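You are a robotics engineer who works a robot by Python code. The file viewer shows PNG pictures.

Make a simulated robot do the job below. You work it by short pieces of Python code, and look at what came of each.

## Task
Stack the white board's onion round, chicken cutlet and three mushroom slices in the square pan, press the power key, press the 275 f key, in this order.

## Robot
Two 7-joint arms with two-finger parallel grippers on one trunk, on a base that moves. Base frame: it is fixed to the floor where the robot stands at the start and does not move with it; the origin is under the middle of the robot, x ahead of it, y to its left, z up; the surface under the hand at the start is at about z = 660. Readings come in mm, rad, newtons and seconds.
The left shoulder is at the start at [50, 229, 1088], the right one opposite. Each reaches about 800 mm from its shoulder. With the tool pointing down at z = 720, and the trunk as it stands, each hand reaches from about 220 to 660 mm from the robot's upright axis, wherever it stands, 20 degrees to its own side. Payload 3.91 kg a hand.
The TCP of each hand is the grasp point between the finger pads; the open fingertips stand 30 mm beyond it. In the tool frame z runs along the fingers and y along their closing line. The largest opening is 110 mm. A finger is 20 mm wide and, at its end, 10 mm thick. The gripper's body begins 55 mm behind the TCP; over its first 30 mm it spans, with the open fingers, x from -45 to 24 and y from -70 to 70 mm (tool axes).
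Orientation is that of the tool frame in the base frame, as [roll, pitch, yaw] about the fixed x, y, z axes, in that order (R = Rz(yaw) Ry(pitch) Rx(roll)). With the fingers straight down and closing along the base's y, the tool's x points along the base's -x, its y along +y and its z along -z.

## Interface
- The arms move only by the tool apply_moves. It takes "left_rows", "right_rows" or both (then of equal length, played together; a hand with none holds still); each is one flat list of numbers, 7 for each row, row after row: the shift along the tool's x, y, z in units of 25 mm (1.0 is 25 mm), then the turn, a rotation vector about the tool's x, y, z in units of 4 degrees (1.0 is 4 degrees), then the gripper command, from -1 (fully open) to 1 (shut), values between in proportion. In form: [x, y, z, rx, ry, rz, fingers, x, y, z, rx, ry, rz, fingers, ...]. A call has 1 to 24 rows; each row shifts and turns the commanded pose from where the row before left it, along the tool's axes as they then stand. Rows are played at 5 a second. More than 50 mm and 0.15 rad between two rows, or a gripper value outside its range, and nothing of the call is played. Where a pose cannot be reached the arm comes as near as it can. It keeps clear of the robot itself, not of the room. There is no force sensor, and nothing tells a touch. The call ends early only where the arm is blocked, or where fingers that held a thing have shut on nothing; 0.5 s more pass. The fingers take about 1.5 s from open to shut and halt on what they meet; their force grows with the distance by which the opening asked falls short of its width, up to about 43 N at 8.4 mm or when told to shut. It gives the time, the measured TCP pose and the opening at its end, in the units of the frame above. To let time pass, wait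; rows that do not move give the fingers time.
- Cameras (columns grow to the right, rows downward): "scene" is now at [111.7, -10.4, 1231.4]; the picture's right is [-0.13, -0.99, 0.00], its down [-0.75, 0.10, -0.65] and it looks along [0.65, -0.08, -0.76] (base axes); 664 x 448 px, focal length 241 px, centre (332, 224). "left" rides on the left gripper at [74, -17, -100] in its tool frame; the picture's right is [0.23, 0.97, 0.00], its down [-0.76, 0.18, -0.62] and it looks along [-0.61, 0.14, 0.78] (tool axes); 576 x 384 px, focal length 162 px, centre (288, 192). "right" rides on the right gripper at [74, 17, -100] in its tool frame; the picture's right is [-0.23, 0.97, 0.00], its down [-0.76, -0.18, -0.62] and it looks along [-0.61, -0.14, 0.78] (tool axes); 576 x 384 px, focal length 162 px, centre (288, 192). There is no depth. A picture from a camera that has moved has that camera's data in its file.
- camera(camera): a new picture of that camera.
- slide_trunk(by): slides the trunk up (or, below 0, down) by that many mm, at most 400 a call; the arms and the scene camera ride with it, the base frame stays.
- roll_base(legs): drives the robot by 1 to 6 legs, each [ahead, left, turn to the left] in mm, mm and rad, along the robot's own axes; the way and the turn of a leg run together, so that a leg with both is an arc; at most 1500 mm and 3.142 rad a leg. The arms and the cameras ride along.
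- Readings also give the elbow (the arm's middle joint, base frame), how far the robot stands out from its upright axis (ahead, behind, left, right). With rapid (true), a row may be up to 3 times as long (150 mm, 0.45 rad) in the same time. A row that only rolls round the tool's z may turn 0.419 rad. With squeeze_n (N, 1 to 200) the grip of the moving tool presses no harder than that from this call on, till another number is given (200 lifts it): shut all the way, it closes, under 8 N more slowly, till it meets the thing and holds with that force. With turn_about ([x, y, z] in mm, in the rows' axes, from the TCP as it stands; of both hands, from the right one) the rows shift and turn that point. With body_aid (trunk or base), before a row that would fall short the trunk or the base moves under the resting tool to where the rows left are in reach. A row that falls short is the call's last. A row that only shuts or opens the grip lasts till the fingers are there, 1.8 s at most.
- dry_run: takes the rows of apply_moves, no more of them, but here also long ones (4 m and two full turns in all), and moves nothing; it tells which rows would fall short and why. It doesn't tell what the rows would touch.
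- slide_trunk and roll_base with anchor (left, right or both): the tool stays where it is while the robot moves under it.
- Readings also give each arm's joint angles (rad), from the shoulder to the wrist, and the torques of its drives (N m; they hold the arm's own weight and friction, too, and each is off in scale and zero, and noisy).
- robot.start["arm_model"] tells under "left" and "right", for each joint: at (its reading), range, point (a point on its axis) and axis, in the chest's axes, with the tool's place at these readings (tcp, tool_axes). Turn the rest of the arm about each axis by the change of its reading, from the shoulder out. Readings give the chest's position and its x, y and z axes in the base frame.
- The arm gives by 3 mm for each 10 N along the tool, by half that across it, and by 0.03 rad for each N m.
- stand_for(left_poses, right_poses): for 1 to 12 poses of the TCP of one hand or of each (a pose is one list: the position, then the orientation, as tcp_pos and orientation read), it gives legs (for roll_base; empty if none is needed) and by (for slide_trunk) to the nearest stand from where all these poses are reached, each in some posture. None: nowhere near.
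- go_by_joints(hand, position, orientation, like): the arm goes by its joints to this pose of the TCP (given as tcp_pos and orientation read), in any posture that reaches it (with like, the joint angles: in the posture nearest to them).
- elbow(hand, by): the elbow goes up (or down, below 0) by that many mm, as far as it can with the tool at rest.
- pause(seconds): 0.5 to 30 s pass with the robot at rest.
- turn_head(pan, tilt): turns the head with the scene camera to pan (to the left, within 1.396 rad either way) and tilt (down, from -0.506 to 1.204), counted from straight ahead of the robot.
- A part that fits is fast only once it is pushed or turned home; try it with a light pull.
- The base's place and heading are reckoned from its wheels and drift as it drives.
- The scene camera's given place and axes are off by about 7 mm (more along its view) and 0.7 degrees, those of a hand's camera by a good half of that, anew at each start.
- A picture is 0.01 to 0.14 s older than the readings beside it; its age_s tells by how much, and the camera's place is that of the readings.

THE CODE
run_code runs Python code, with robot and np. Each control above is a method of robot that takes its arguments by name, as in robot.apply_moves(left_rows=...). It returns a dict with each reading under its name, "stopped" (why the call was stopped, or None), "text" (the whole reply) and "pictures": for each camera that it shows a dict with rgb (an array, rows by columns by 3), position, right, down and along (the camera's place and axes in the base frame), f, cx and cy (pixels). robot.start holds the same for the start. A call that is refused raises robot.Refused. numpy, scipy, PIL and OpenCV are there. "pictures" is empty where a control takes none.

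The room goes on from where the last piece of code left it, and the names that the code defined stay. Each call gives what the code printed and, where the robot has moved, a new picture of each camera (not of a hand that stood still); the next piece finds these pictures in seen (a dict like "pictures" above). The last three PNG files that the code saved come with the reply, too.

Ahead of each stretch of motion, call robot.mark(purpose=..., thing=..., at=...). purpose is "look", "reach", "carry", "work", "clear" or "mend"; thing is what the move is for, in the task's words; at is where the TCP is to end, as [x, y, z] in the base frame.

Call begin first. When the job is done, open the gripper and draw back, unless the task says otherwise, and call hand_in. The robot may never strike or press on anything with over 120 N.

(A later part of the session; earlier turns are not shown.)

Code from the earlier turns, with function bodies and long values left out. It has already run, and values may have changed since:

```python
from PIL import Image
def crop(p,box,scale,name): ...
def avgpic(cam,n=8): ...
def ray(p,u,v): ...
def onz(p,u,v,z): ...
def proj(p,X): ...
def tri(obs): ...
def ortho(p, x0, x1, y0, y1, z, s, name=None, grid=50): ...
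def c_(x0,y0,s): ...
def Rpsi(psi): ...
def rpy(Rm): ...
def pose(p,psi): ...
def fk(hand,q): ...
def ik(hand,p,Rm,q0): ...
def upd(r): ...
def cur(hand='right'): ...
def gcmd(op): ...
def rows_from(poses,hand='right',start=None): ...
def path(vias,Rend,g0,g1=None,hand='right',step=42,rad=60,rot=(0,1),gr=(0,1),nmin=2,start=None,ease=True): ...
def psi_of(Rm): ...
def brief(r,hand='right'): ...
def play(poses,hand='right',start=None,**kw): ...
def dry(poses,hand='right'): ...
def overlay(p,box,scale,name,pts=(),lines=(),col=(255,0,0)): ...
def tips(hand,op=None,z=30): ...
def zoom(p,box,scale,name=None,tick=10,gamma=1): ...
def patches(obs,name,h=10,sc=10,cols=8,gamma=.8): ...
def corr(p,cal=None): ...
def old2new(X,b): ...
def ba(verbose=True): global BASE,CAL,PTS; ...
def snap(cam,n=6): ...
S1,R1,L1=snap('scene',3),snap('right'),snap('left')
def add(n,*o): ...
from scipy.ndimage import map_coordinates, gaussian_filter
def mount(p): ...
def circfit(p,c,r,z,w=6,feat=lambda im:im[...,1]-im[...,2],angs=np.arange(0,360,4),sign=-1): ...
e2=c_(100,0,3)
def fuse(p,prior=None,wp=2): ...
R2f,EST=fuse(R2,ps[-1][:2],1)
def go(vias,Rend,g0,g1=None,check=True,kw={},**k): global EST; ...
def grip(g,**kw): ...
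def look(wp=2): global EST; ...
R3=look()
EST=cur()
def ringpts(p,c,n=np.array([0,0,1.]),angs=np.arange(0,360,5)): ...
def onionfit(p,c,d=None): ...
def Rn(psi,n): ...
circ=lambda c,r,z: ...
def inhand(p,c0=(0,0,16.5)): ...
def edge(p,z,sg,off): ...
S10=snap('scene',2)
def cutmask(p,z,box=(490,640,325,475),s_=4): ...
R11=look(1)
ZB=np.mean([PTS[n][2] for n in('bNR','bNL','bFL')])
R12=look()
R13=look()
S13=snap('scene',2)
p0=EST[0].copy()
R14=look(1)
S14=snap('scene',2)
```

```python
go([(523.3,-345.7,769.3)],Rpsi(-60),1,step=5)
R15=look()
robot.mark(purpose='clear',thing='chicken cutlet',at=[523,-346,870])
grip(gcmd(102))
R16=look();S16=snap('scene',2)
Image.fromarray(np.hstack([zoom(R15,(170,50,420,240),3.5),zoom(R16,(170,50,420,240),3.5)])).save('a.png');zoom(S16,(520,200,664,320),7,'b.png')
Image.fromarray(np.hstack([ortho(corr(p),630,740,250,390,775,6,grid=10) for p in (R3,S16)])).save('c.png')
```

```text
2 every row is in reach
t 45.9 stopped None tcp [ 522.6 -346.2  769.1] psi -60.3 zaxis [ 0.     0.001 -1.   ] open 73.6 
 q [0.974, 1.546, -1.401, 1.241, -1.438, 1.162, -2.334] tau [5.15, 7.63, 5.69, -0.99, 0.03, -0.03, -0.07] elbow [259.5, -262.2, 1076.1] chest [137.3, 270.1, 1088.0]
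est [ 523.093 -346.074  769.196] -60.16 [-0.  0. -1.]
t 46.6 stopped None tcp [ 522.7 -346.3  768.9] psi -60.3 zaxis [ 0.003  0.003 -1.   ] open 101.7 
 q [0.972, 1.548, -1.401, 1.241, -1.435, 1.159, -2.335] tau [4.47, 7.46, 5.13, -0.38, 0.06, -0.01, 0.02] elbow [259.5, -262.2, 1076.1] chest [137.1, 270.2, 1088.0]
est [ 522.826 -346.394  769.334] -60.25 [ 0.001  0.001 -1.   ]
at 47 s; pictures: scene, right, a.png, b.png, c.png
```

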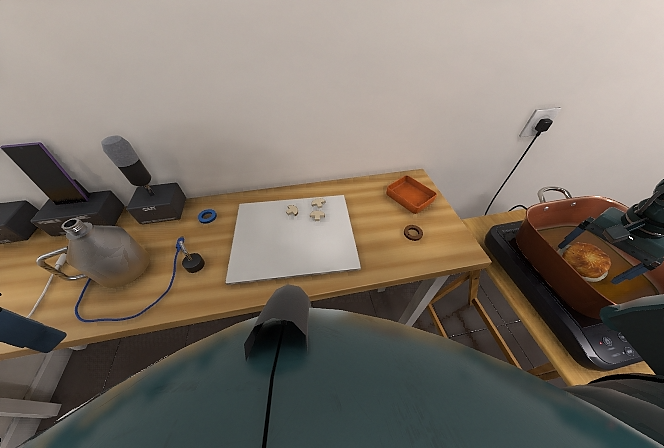

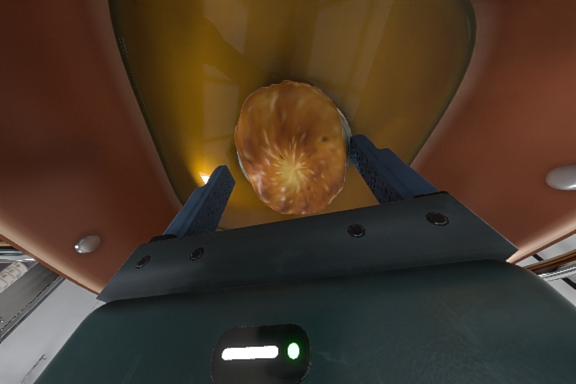

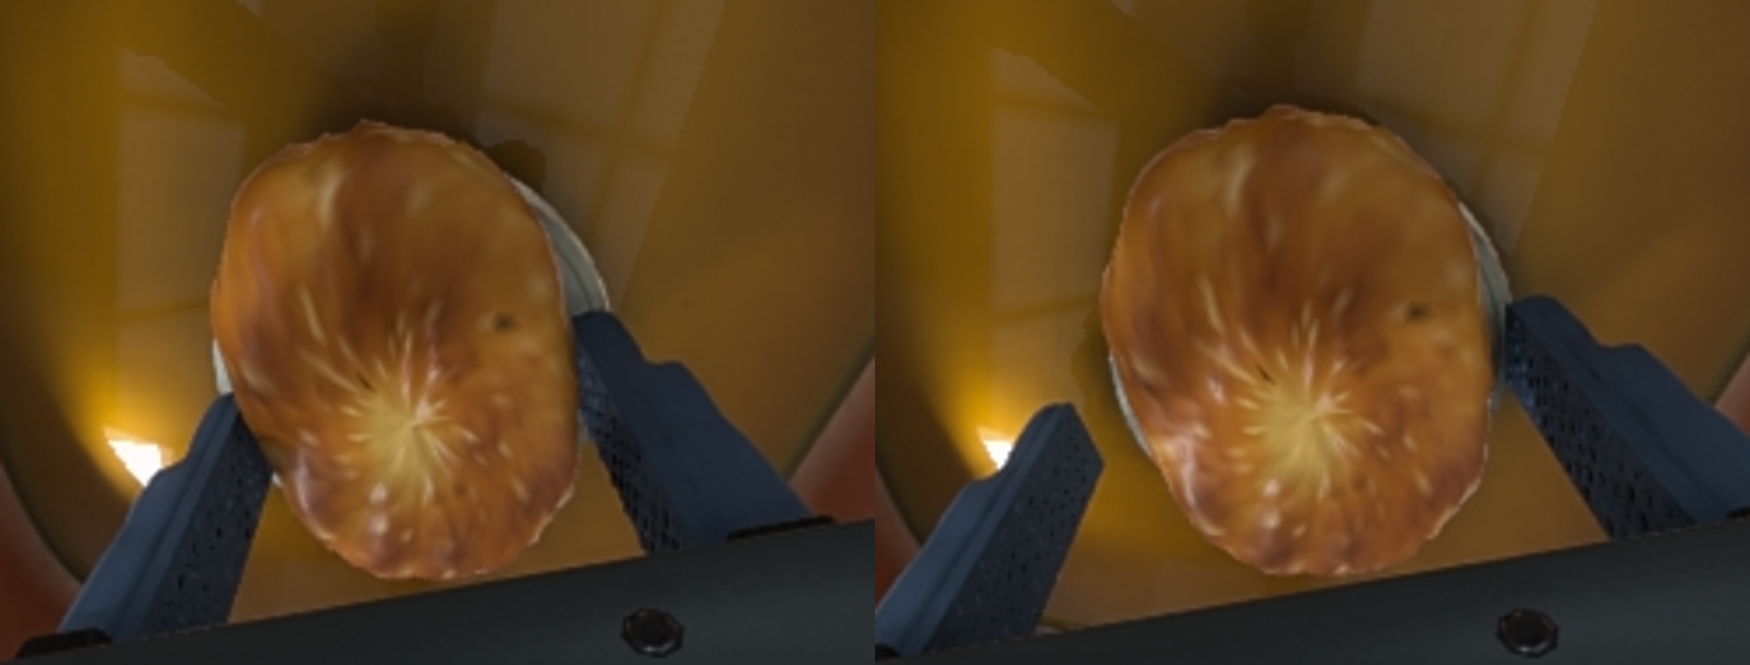

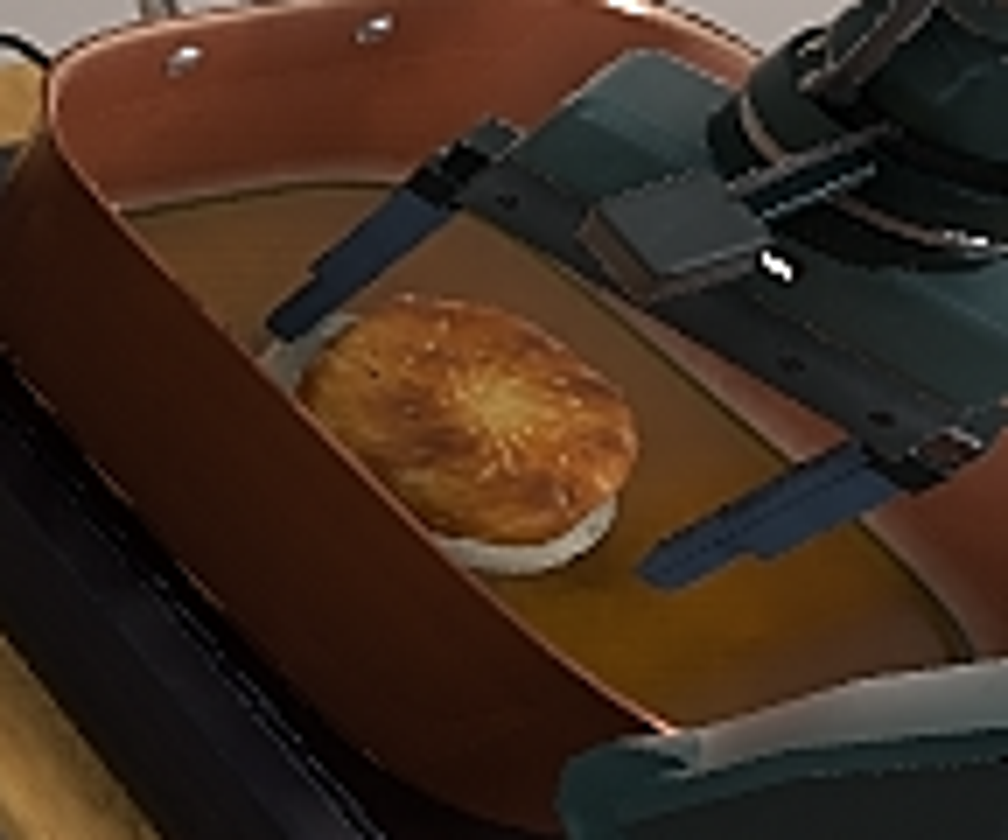

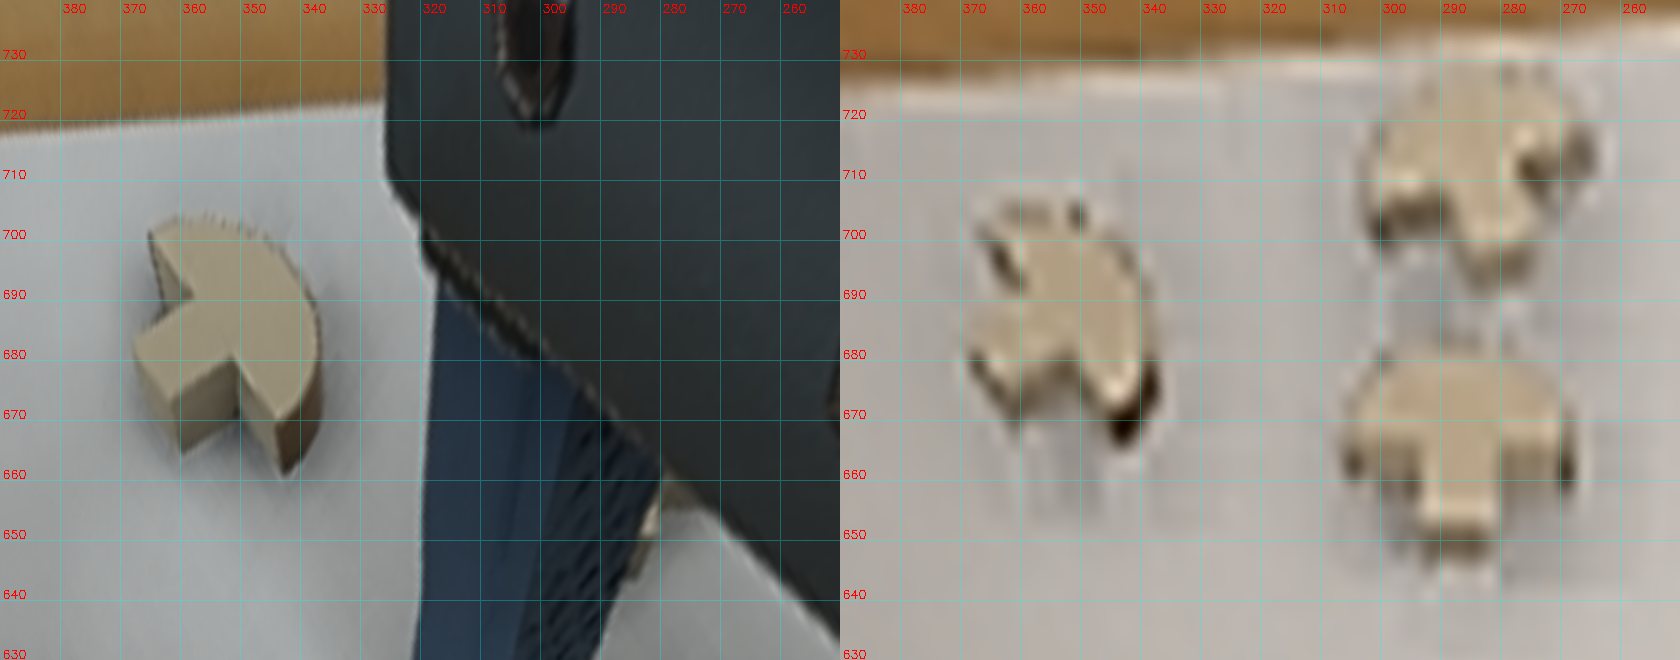

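```python
p0=EST[0].copy()
robot.mark(purpose='reach',thing='first mushroom slice',at=[665.5,287,800])
go([(p0[0],p0[1],878),(665.5,287,878),(665.5,287,826)],Rpsi(0),gcmd(102),gcmd(60),rot=(.3,.9),gr=(.15,.6),rad=60,step=45)
R17=look(1);S17=snap('scene',2)
zoom(R17,(180,60,480,230),5,'a.png')
Image.fromarray(np.hstack([ortho(corr(p),630,740,250,390,775,6,grid=10) for p in (R3,R17)])).save('b.png')
```

```text
20 every row is in reach
t 51.0 stopped None tcp [666.  285.9 823. ] psi 0.1 zaxis [ 0.003 -0.001 -1.   ] open 60.1 
 q [1.304, 0.204, -1.386, 1.227, -1.862, 1.6, -2.059] tau [14.41, 0.07, 6.12, 1.98, -0.07, -0.05, 0.07] elbow [511.2, 30.7, 1010.7] chest [137.3, 270.1, 1088.2]
est [665.594 286.386 824.909] 0.09 [ 0.002 -0.001 -1.   ]
at 51 s; pictures: scene, right, a.png, b.png
```

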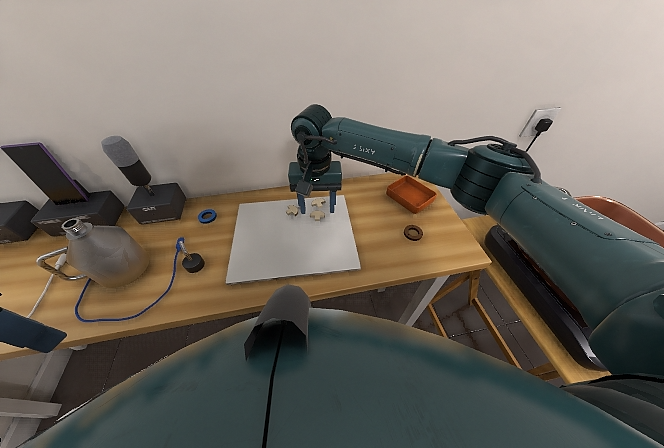

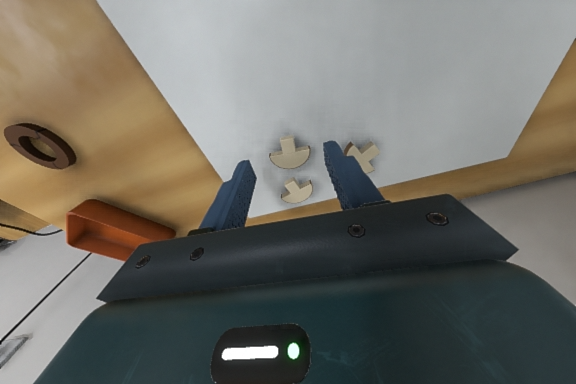

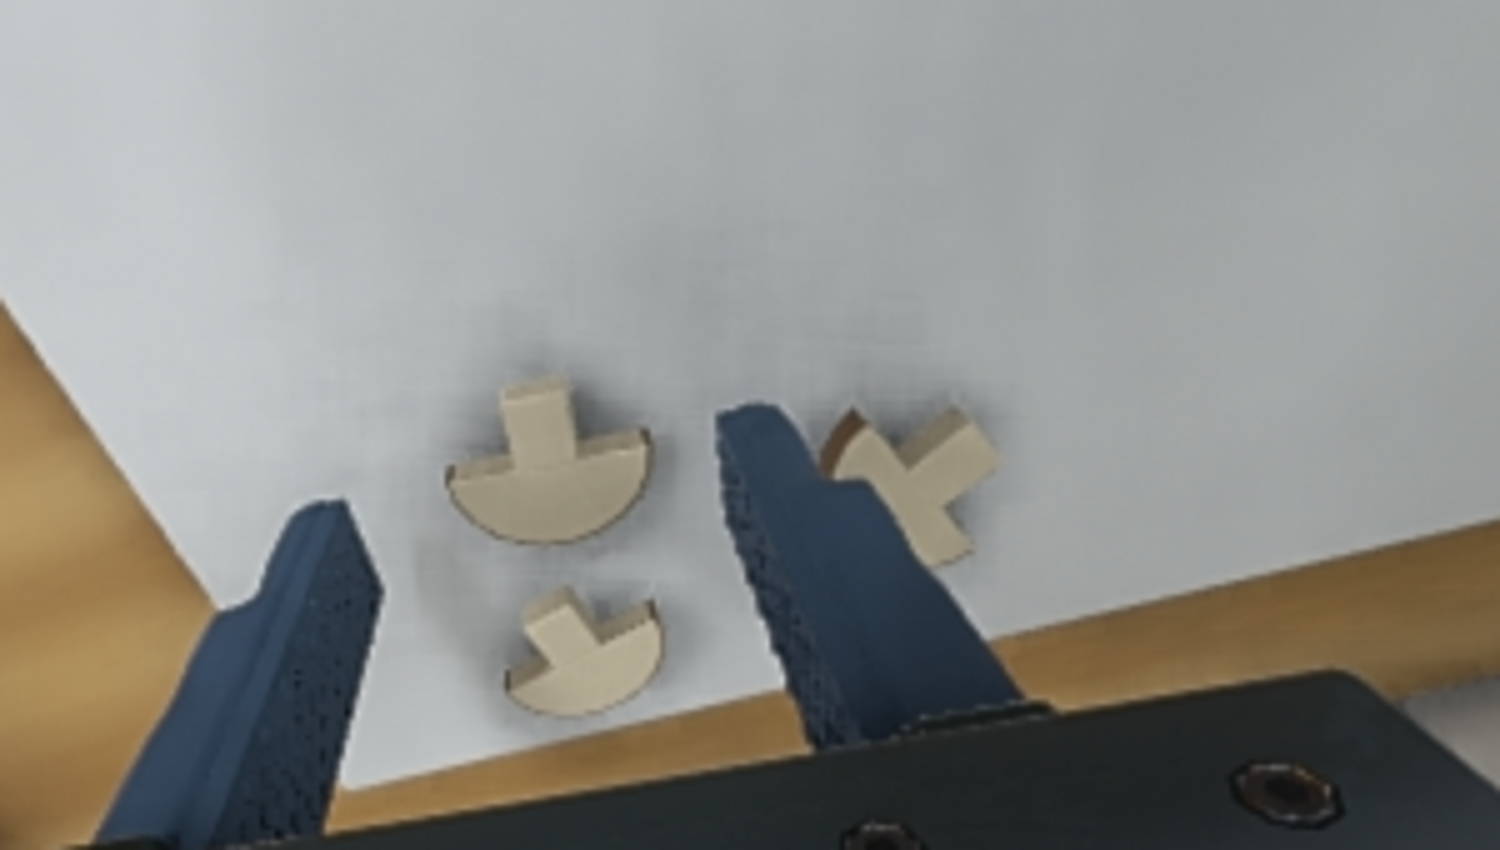

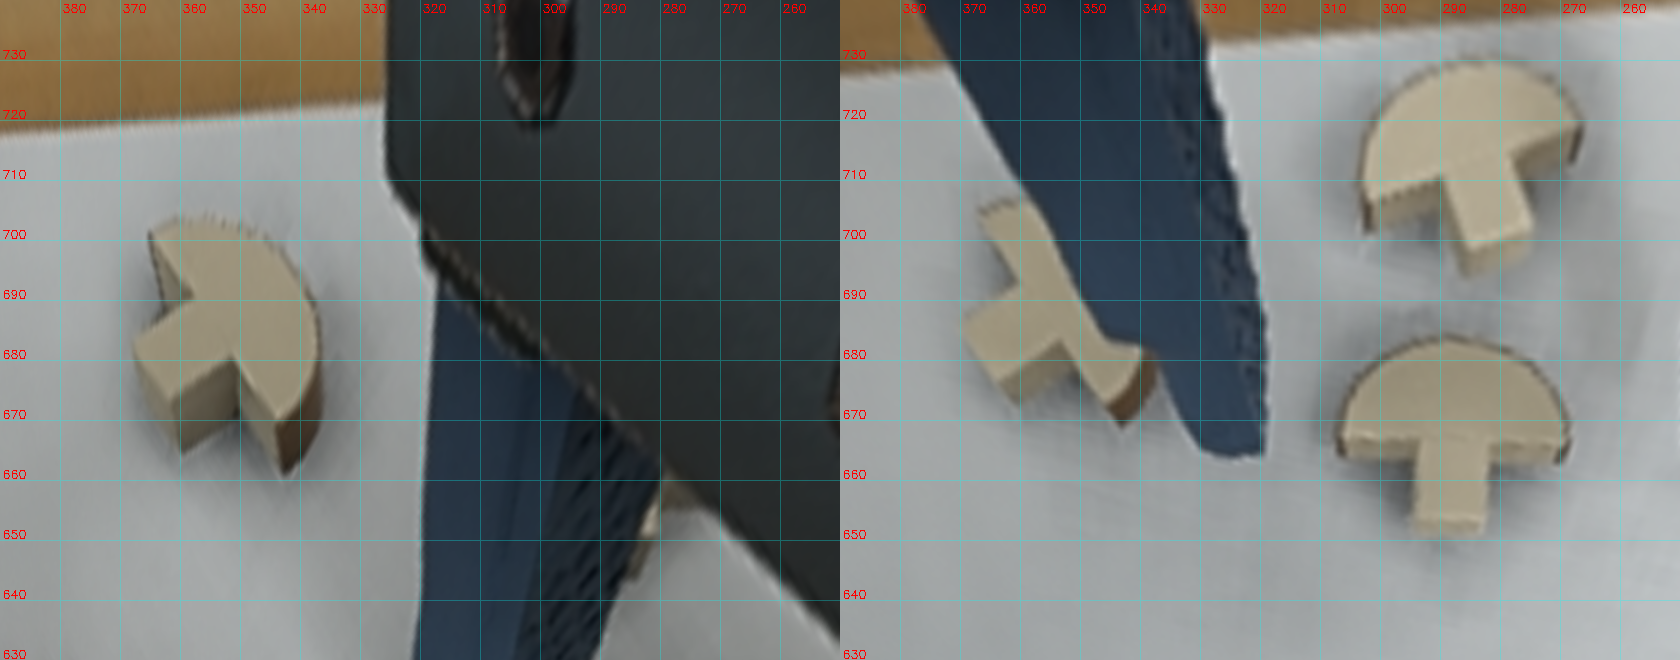

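```python
cn={k:PTS[k][:2] for k in('bNR','bFR','bNL','bFL')};cb=np.mean(list(cn.values()),0)
def edgeoff(p,a,b,z):
    a,b=cn[a],cn[b];d=(b-a)/np.linalg.norm(b-a);n=np.array([-d[1],d[0]]);n*=np.sign(n@(a-cb))
    im=p['rgb'];rr=np.arange(-9,9,.1);out=[]
    for t in np.linspace(.05,.95,60):
        X=np.c_[a+(b-a)*t+np.outer(rr,n),np.full_like(rr,z)];uv=proj(p,X)-.5
        if ((X-p['position'])@p['along']).min()<0 or uv.min()<1 or uv[:,0].max()>im.shape[1]-2 or uv[:,1].max()>im.shape[0]-2: continue
        v=np.stack([map_coordinates(im[...,c],[uv[:,1],uv[:,0]],order=1) for c in range(3)],-1)
        if not(abs(v[0,0]-v[0,2])<15 and v[0,2]>100 and v[-1,0]-v[-1,2]>30): continue
        th=(v[:30,2].mean()+v[-20:,2].mean())/2;out.append((t,rr[np.argmax(v[:,2]<th)]))
    out=np.array(out);return (round(float(np.median(out[:,1])),1),round(float(out[:,0].mean()),1)) if len(out)>3 else None
for nm,p in(('S16',S16),('R1',R1),('R17',R17),('R11',R11),('R12',R12),('R2',R2f),('R3',R3)):
    for z in(765,769): print(nm,z,'R,L,N,F',[edgeoff(corr(p),a,b,z) for a,b in(('bNR','bFR'),('bNL','bFL'),('bNR','bNL'),('bFR','bFL'))])
```

```text
S16 765 R,L,N,F [(-0.1, 0.5), (1.6, 0.5), (-1.6, 0.5), (2.8, 0.5)]
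S16 769 R,L,N,F [(-0.9, 0.5), (-0.1, 0.5), (0.7, 0.5), (-0.9, 0.7)]
R1 765 R,L,N,F [(0.2, 0.5), (1.6, 0.5), (1.5, 0.5), (0.1, 0.4)]
R1 769 R,L,N,F [(1.4, 0.5), (-2.9, 0.5), (2.4, 0.5), (-3.2, 0.4)]
R17 765 R,L,N,F [(-0.4, 0.5), (2.9, 0.8), None, (4.0, 0.5)]
R17 769 R,L,N,F [(-3.1, 0.4), (-2.3, 0.8), None, (0.3, 0.5)]
R11 765 R,L,N,F [None, (0.6, 0.6), (1.5, 0.7), (1.9, 0.8)]
R11 769 R,L,N,F [None, (-0.0, 0.6), (-0.2, 0.7), (-2.3, 0.8)]
R12 765 R,L,N,F [None, (0.3, 0.7), (-1.5, 0.8), (2.1, 0.8)]
R12 769 R,L,N,F [None, (-0.4, 0.7), (-3.5, 0.8), (-3.6, 0.8)]
R2 765 R,L,N,F [(0.2, 0.4), None, (0.2, 0.3), (0.4, 0.6)]
R2 769 R,L,N,F [(-3.1, 0.3), None, (-0.6, 0.3), (-4.6, 0.6)]
R3 765 R,L,N,F [(1.3, 0.2), None, (1.1, 0.3), (1.1, 0.5)]
R3 769 R,L,N,F [(-3.1, 0.2), None, (-0.0, 0.3), (-5.6, 0.5)]
at 51 s; pictures: none, as the robot has not moved
```

```python
go([(667,287.7,800.2)],Rpsi(-0.5),gcmd(60),gcmd(52),step=12)
R18a=look()
grip(1,squeeze_n=30)
R18=look()
robot.mark(purpose='carry',thing='first mushroom slice',at=[511,-316,787])
go([EST[0]+[0,0,20]],Rpsi(-0.5),1,step=10)
R19=look();S19=snap('scene',2)
Image.fromarray(np.hstack([zoom(p,(230,110,350,220),5) for p in (R18a,R18,R19)])).save('a.png');zoom(S19,(280,170,360,240),12,'b.png');
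```

```text
3 every row is in reach
t 51.9 stopped None tcp [666.8 287.  801.4] psi -0.3 zaxis [ 0.004 -0.003 -1.   ] open 52.1 
 q [1.272, 0.19, -1.407, 1.19, -1.885, 1.557, -2.066] tau [14.2, 0.01, 5.87, 1.89, -0.09, -0.08, -0.03] elbow [504.2, 34.7, 1002.1] chest [137.2, 270.1, 1088.2]
est [666.612 287.358 800.712] -0.39 [ 0.002 -0.002 -1.   ]
t 53.2 stopped None tcp [666.9 286.7 801.1] psi -0.3 zaxis [ 0.004 -0.003 -1.   ] open 36.6 
 q [1.271, 0.19, -1.407, 1.19, -1.885, 1.557, -2.066] tau [14.62, -0.46, 6.04, 1.82, 0.04, 0.0, 0.0] elbow [504.2, 34.7, 1002.1] chest [137.3, 270.1, 1088.2]
est [666.468 287.033 800.813] -0.33 [ 0.002 -0.003 -1.   ]
3 every row is in reach
t 54.2 stopped None tcp [666.6 287.4 820.6] psi -0.8 zaxis [-0.005  0.001 -1.   ] open 36.6 
 q [1.302, 0.19, -1.389, 1.199, -1.859, 1.593, -2.056] tau [15.03, 0.06, 6.2, 1.91, 0.05, 0.07, 0.04] elbow [507.8, 31.4, 1009.7] chest [137.2, 270.1, 1088.2]
est [666.575 287.634 820.737] -0.63 [-0.002 -0.    -1.   ]
at 54 s; pictures: scene, right, a.png, b.png
```

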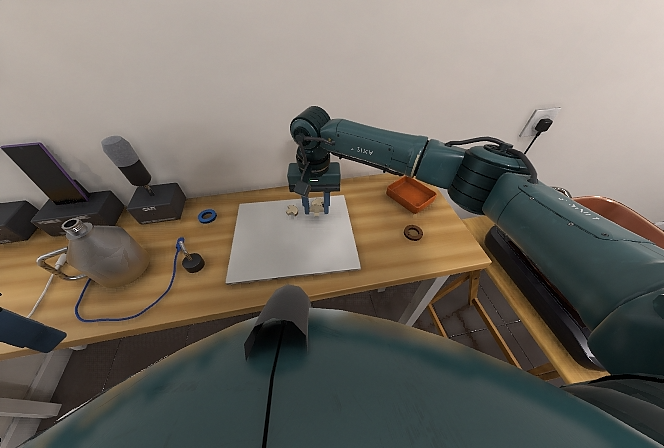

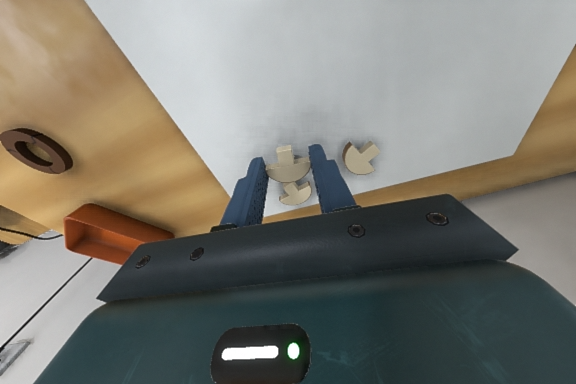

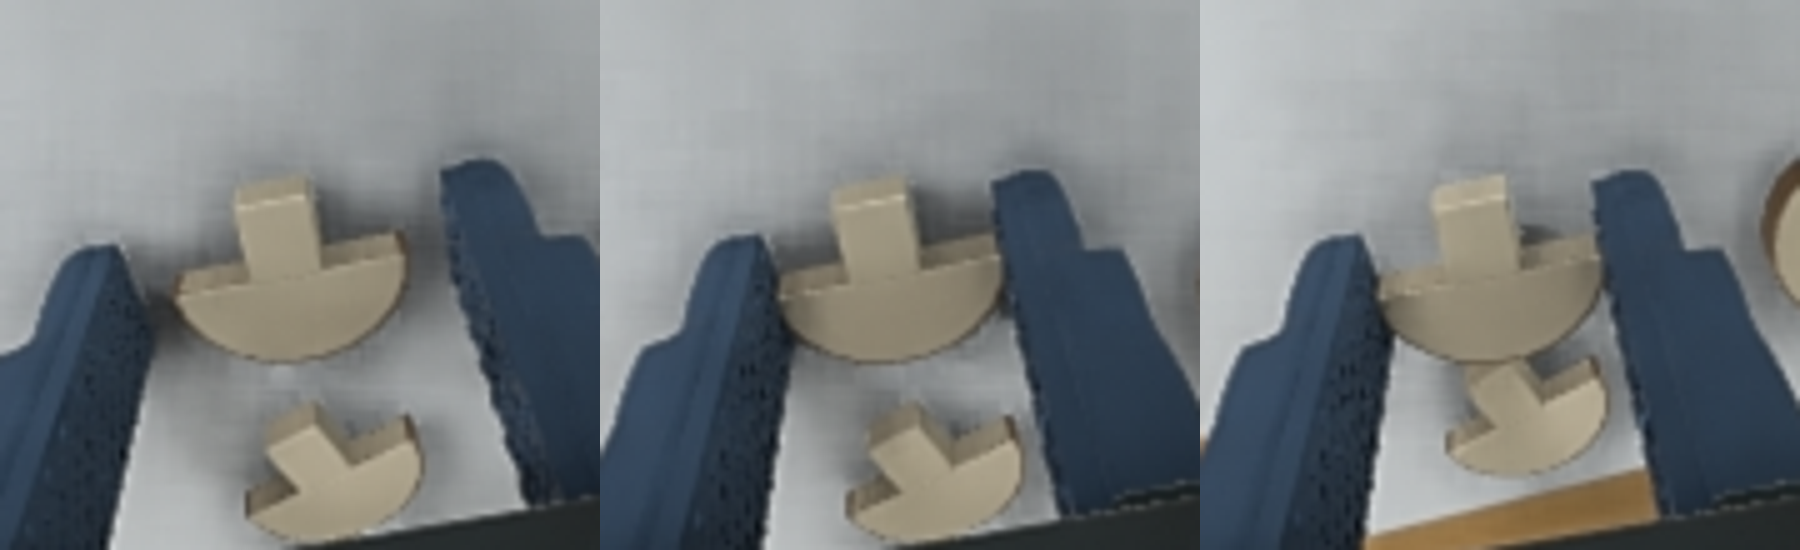

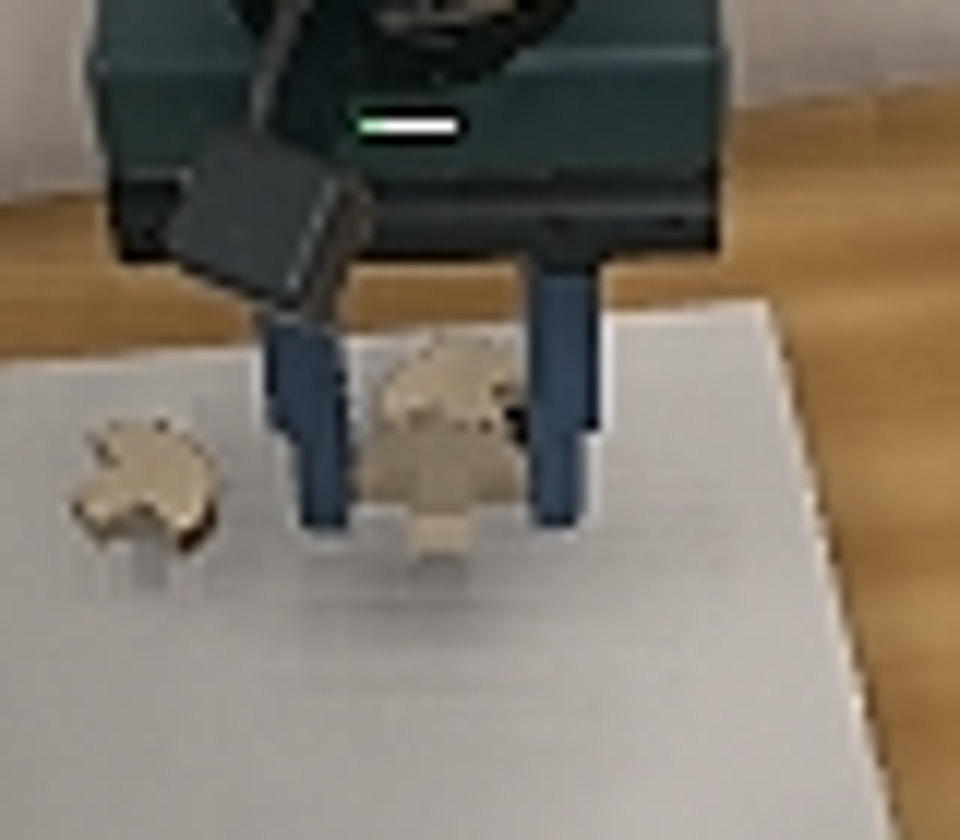

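```python
from scipy.ndimage import uniform_filter
def sweep(pa,pb,box,zs,win=17):
    sc=[]
    for z in zs:
        a,b=[gaussian_filter(ortho(p,*box,z,1,grid=0)[...,1].astype(float),1) for p in(pa,pb)]
        a=a-gaussian_filter(a,5);b=b-gaussian_filter(b,5)
        sc.append(uniform_filter(a*b,win)/np.sqrt(uniform_filter(a*a,win)*uniform_filter(b*b,win)+1e-6))
    sc=np.array(sc);return zs[sc.argmax(0)],sc.max(0)
ul=np.array([-.5,.866]);us=np.array([.866,.5]);box=(500,640,330,470)
for pb in (S10,R1):
    Z,C=sweep(corr(R11),corr(pb),box,np.arange(770,796,.5))
    for b in(-24,-12,0,12,24):
        row=[]
        for a in range(-45,46,9):
            x,y=np.array([569.3,401])+a*ul+b*us;i,j=int(box[1]-x),int(box[3]-y);row.append('%5.1f%s'%(Z[i,j],' ' if C[i,j]>.7 else '?'))
        print(b,' '.join(row))
    print()
ortho(corr(R16),455,595,-412,-272,747,6,'a.png',grid=10)
t,Rm=R19['hands']['right'];ortho(corr(R19),t[0]-30,t[0]+30,t[1]-35,t[1]+35,t[2]-25,10,'b.png',grid=10);print(t)
```

```text
-24 778.5  778.0? 783.5? 784.5  784.5  784.5  784.5  784.5  784.5  775.5? 776.0?
-12 779.5  783.5  783.5  784.0  784.5  784.5  784.5  784.5  784.5  784.5  784.5 
0 781.5? 784.5  784.0  784.0  783.0  783.0  784.0  784.0  784.0  784.5  784.5 
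12 782.0  784.5  784.0  784.5  784.5  784.0  784.0  784.0  784.0  784.0  782.0?
24 782.5  782.0  783.5  784.0  784.0  784.0  783.5  783.5  783.5  776.5? 771.0?

-24 775.5  774.0  774.0? 784.0  783.5  783.5  783.5  783.0  783.0  782.5? 779.0 
-12 773.5? 783.5? 783.0  783.0  783.5  783.5  783.0  783.0  783.0  783.0  782.0?
0 774.0? 784.0? 783.0  782.5  782.0  782.0  782.5  782.5  782.5  782.5  782.0 
12 779.5  783.0  782.5  783.0  783.5  783.0  782.5  782.5  782.5  781.0  779.5 
24 781.0  781.5  783.0  782.5  782.5  783.0  782.5  782.5  782.0? 776.0? 775.5 

[666.575 287.634 820.737]
at 54 s; pictures: a.png, b.png
```

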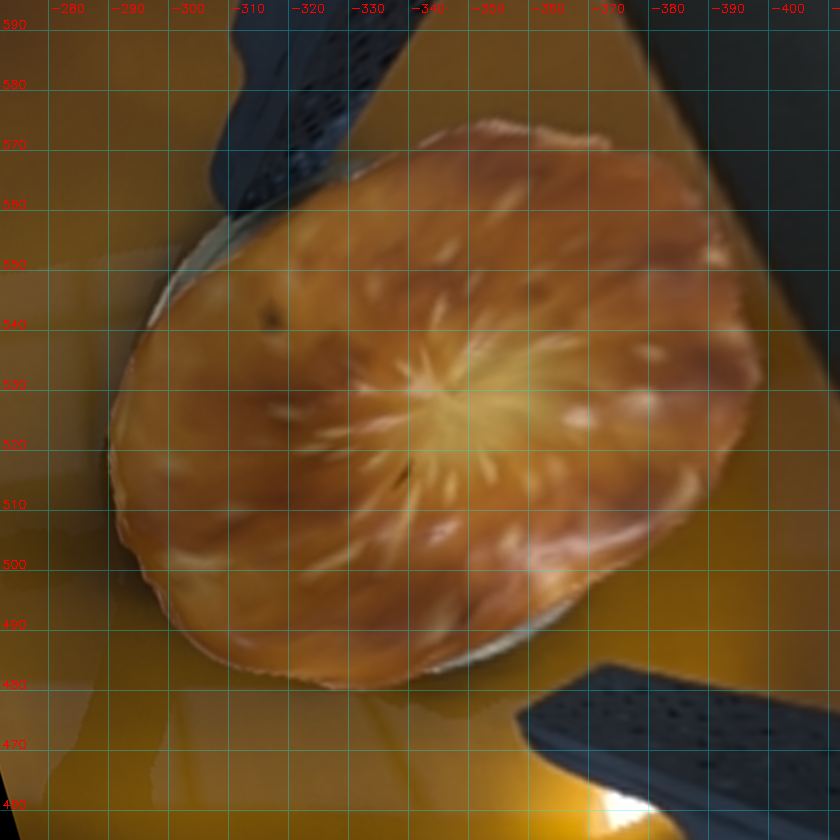

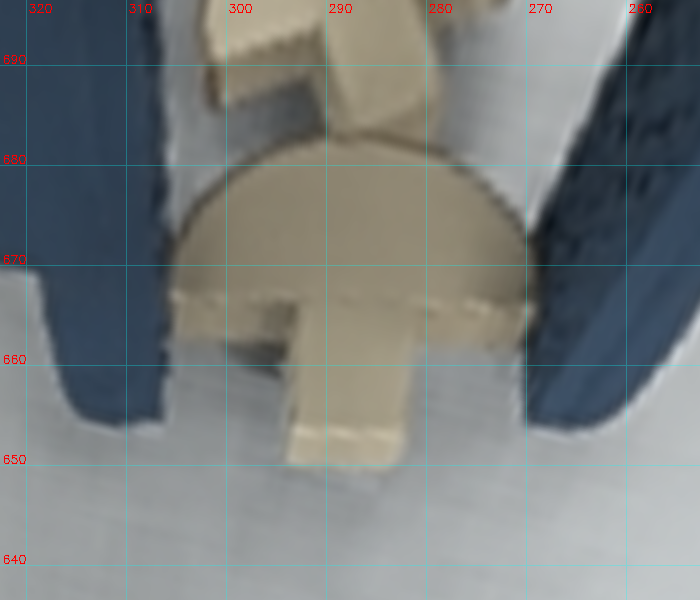

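```python
CC=np.array([527.3,-344]);sp=lambda a:CC+a*ul
p0=EST[0].copy();x,y=sp(33.5)
robot.mark(purpose='carry',thing='first mushroom slice',at=[float(x),float(y),787])
go([(p0[0]-15,p0[1]-65,872),(x,y,872),(x,y,802)],Rpsi(-61),1,rot=(.05,.8),rad=50,step=34)
R20=look(1);S20=snap('scene',2)
zoom(R20,(180,70,400,240),5,'a.png');zoom(S20,(520,200,664,320),7,'b.png')
Image.fromarray(np.hstack([ortho(corr(p),455,595,-412,-272,754,5,grid=10) for p in (R16,R20)])).save('c.png')
```

```text
22 every row is in reach
t 59.1 stopped None tcp [ 510.3 -312.7  798.7] psi -60.7 zaxis [ 0.001 -0.001 -1.   ] open 36.6 
 q [0.939, 1.651, -1.321, 1.468, -1.478, 1.197, -2.185] tau [5.01, 8.44, 6.67, -0.37, -0.07, 0.11, 0.05] elbow [233.5, -261.5, 1095.9] chest [137.3, 270.1, 1088.2]
est [ 510.194 -313.749  799.804] -60.76 [-0. -0. -1.]
at 59 s; pictures: scene, right, a.png, b.png, c.png
```

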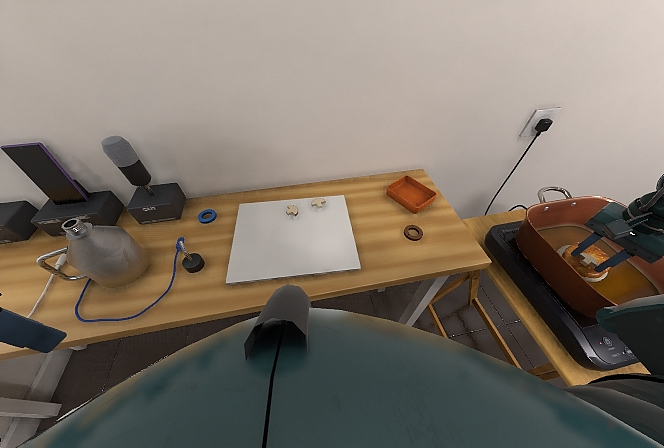

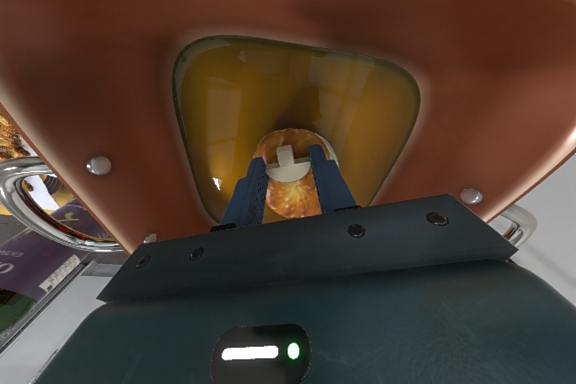

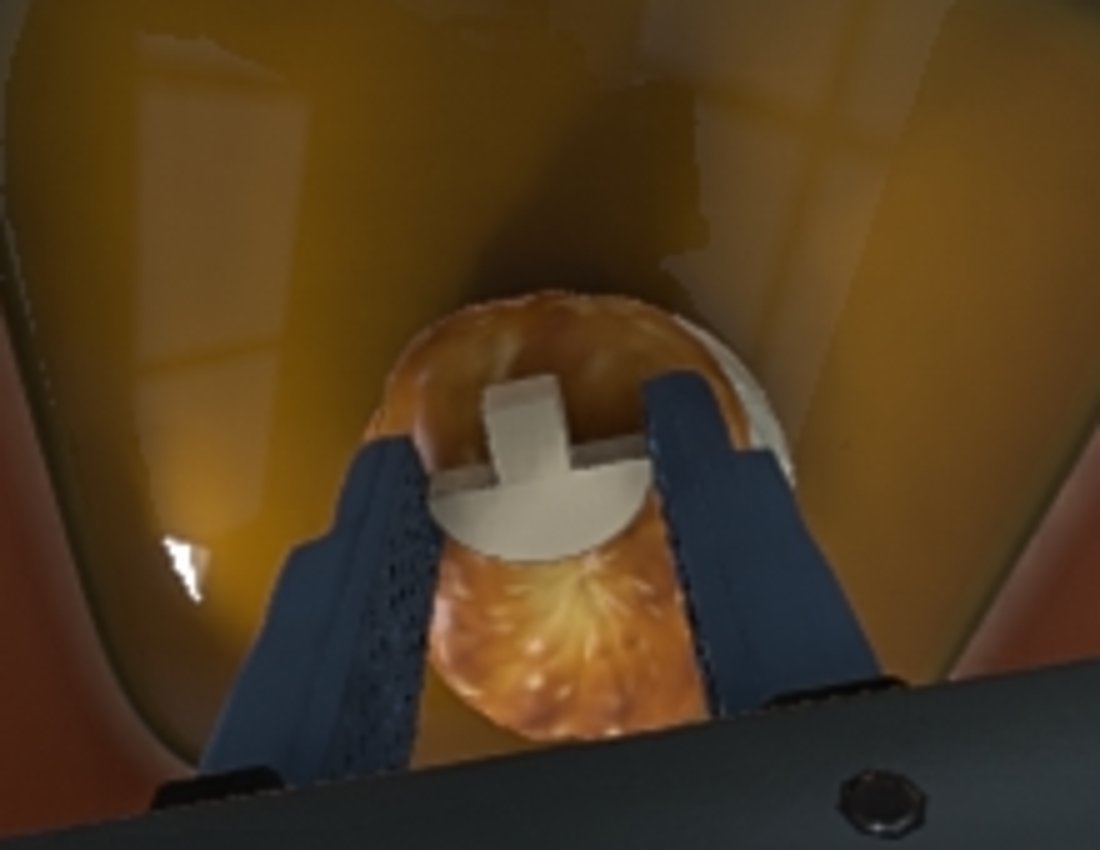

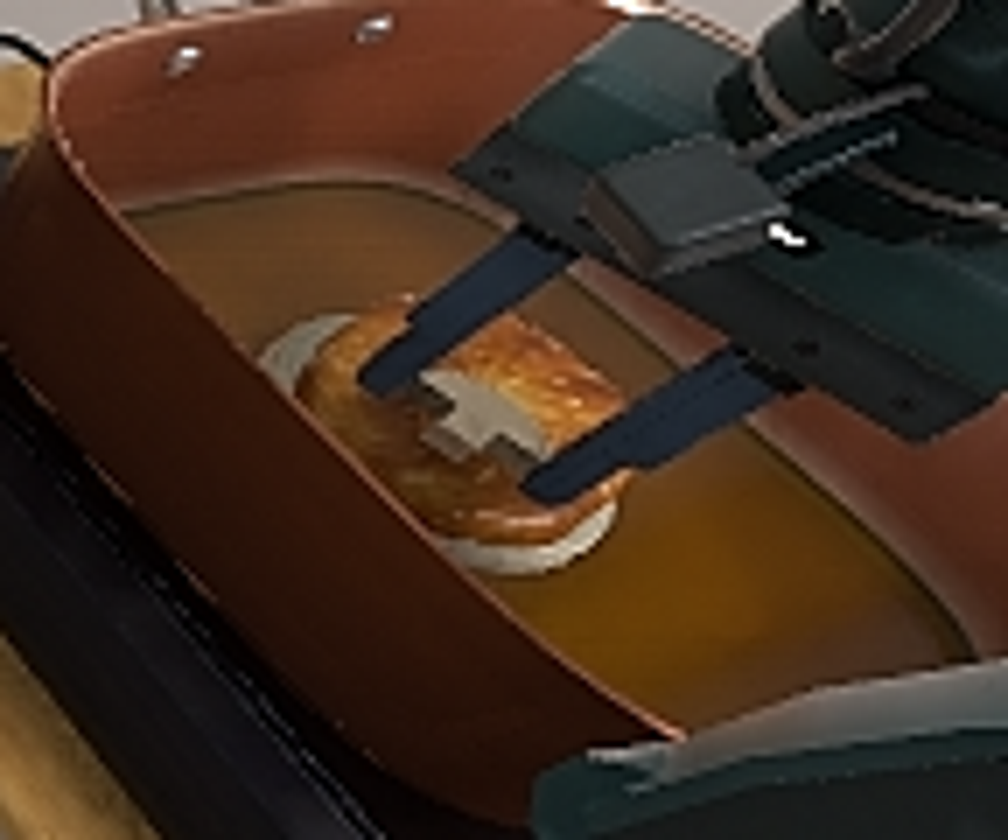

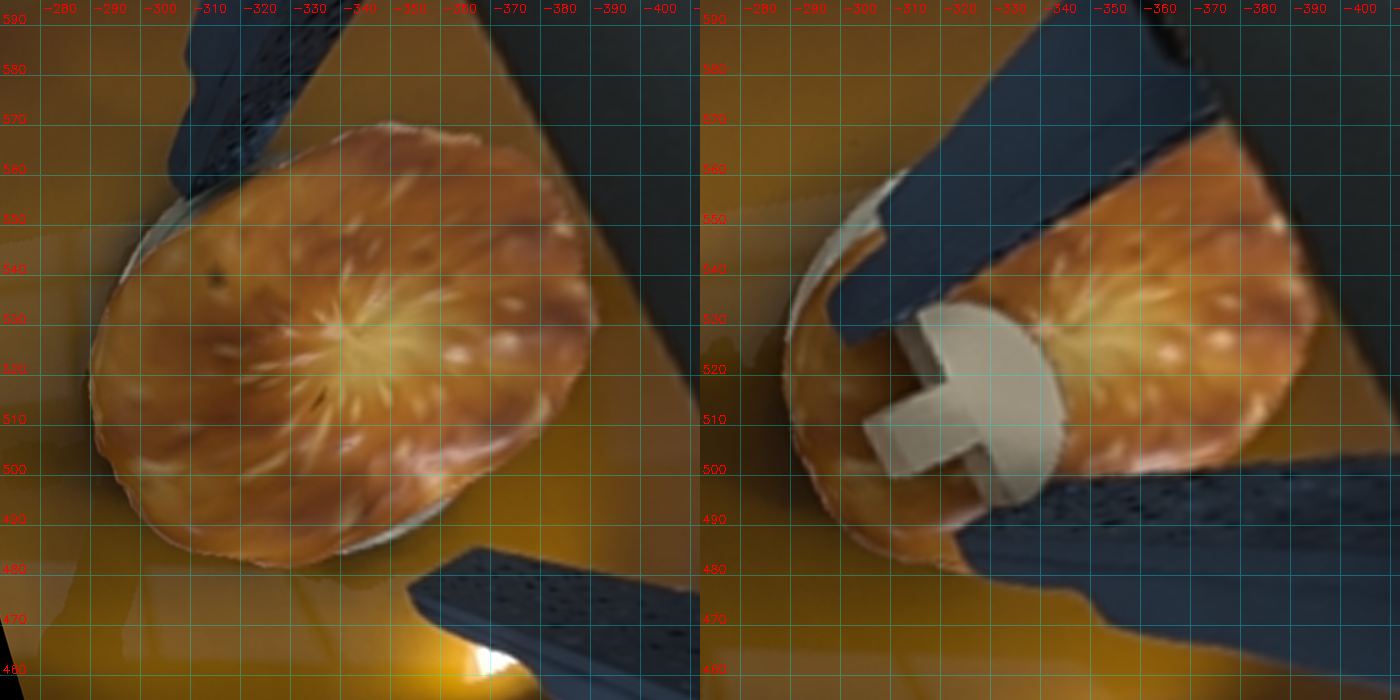

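```python
go([(510.8,-314.3,786.8)],Rpsi(-61),1,step=6)
R21=look()
robot.mark(purpose='clear',thing='first mushroom slice',at=[511,-314,865])
grip(gcmd(52))
R22=look();S22=snap('scene',2)
Image.fromarray(np.hstack([zoom(p,(215,100,365,230),5.5) for p in (R21,R22)])).save('a.png');zoom(S22,(520,200,664,320),7,'b.png')
Image.fromarray(np.hstack([ortho(corr(p),650,750,250,390,775.5,6,grid=10) for p in (R18,R19)])).save('c.png')
```

```text
3 every row is in reach
t 59.9 stopped None tcp [ 513.3 -314.2  787.5] psi -61.2 zaxis [-0.003  0.002 -1.   ] open 36.6 
 q [0.923, 1.634, -1.335, 1.447, -1.477, 1.169, -2.183] tau [4.62, 7.82, 6.24, -0.45, -0.06, -0.04, 0.05] elbow [237.0, -262.9, 1092.6] chest [137.4, 270.0, 1088.2]
est [ 511.524 -314.675  786.957] -61.09 [-0.001  0.001 -1.   ]
t 60.7 stopped None tcp [ 513.2 -314.2  787.6] psi -61.2 zaxis [-0.002  0.    -1.   ] open 51.8 
 q [0.923, 1.634, -1.335, 1.445, -1.477, 1.169, -2.183] tau [4.84, 7.93, 6.42, -0.45, 0.01, 0.02, 0.01] elbow [237.0, -262.9, 1092.6] chest [137.3, 270.1, 1088.2]
est [ 511.814 -314.872  787.064] -61.14 [-0.001  0.    -1.   ]
at 61 s; pictures: scene, right, a.png, b.png, c.png
```

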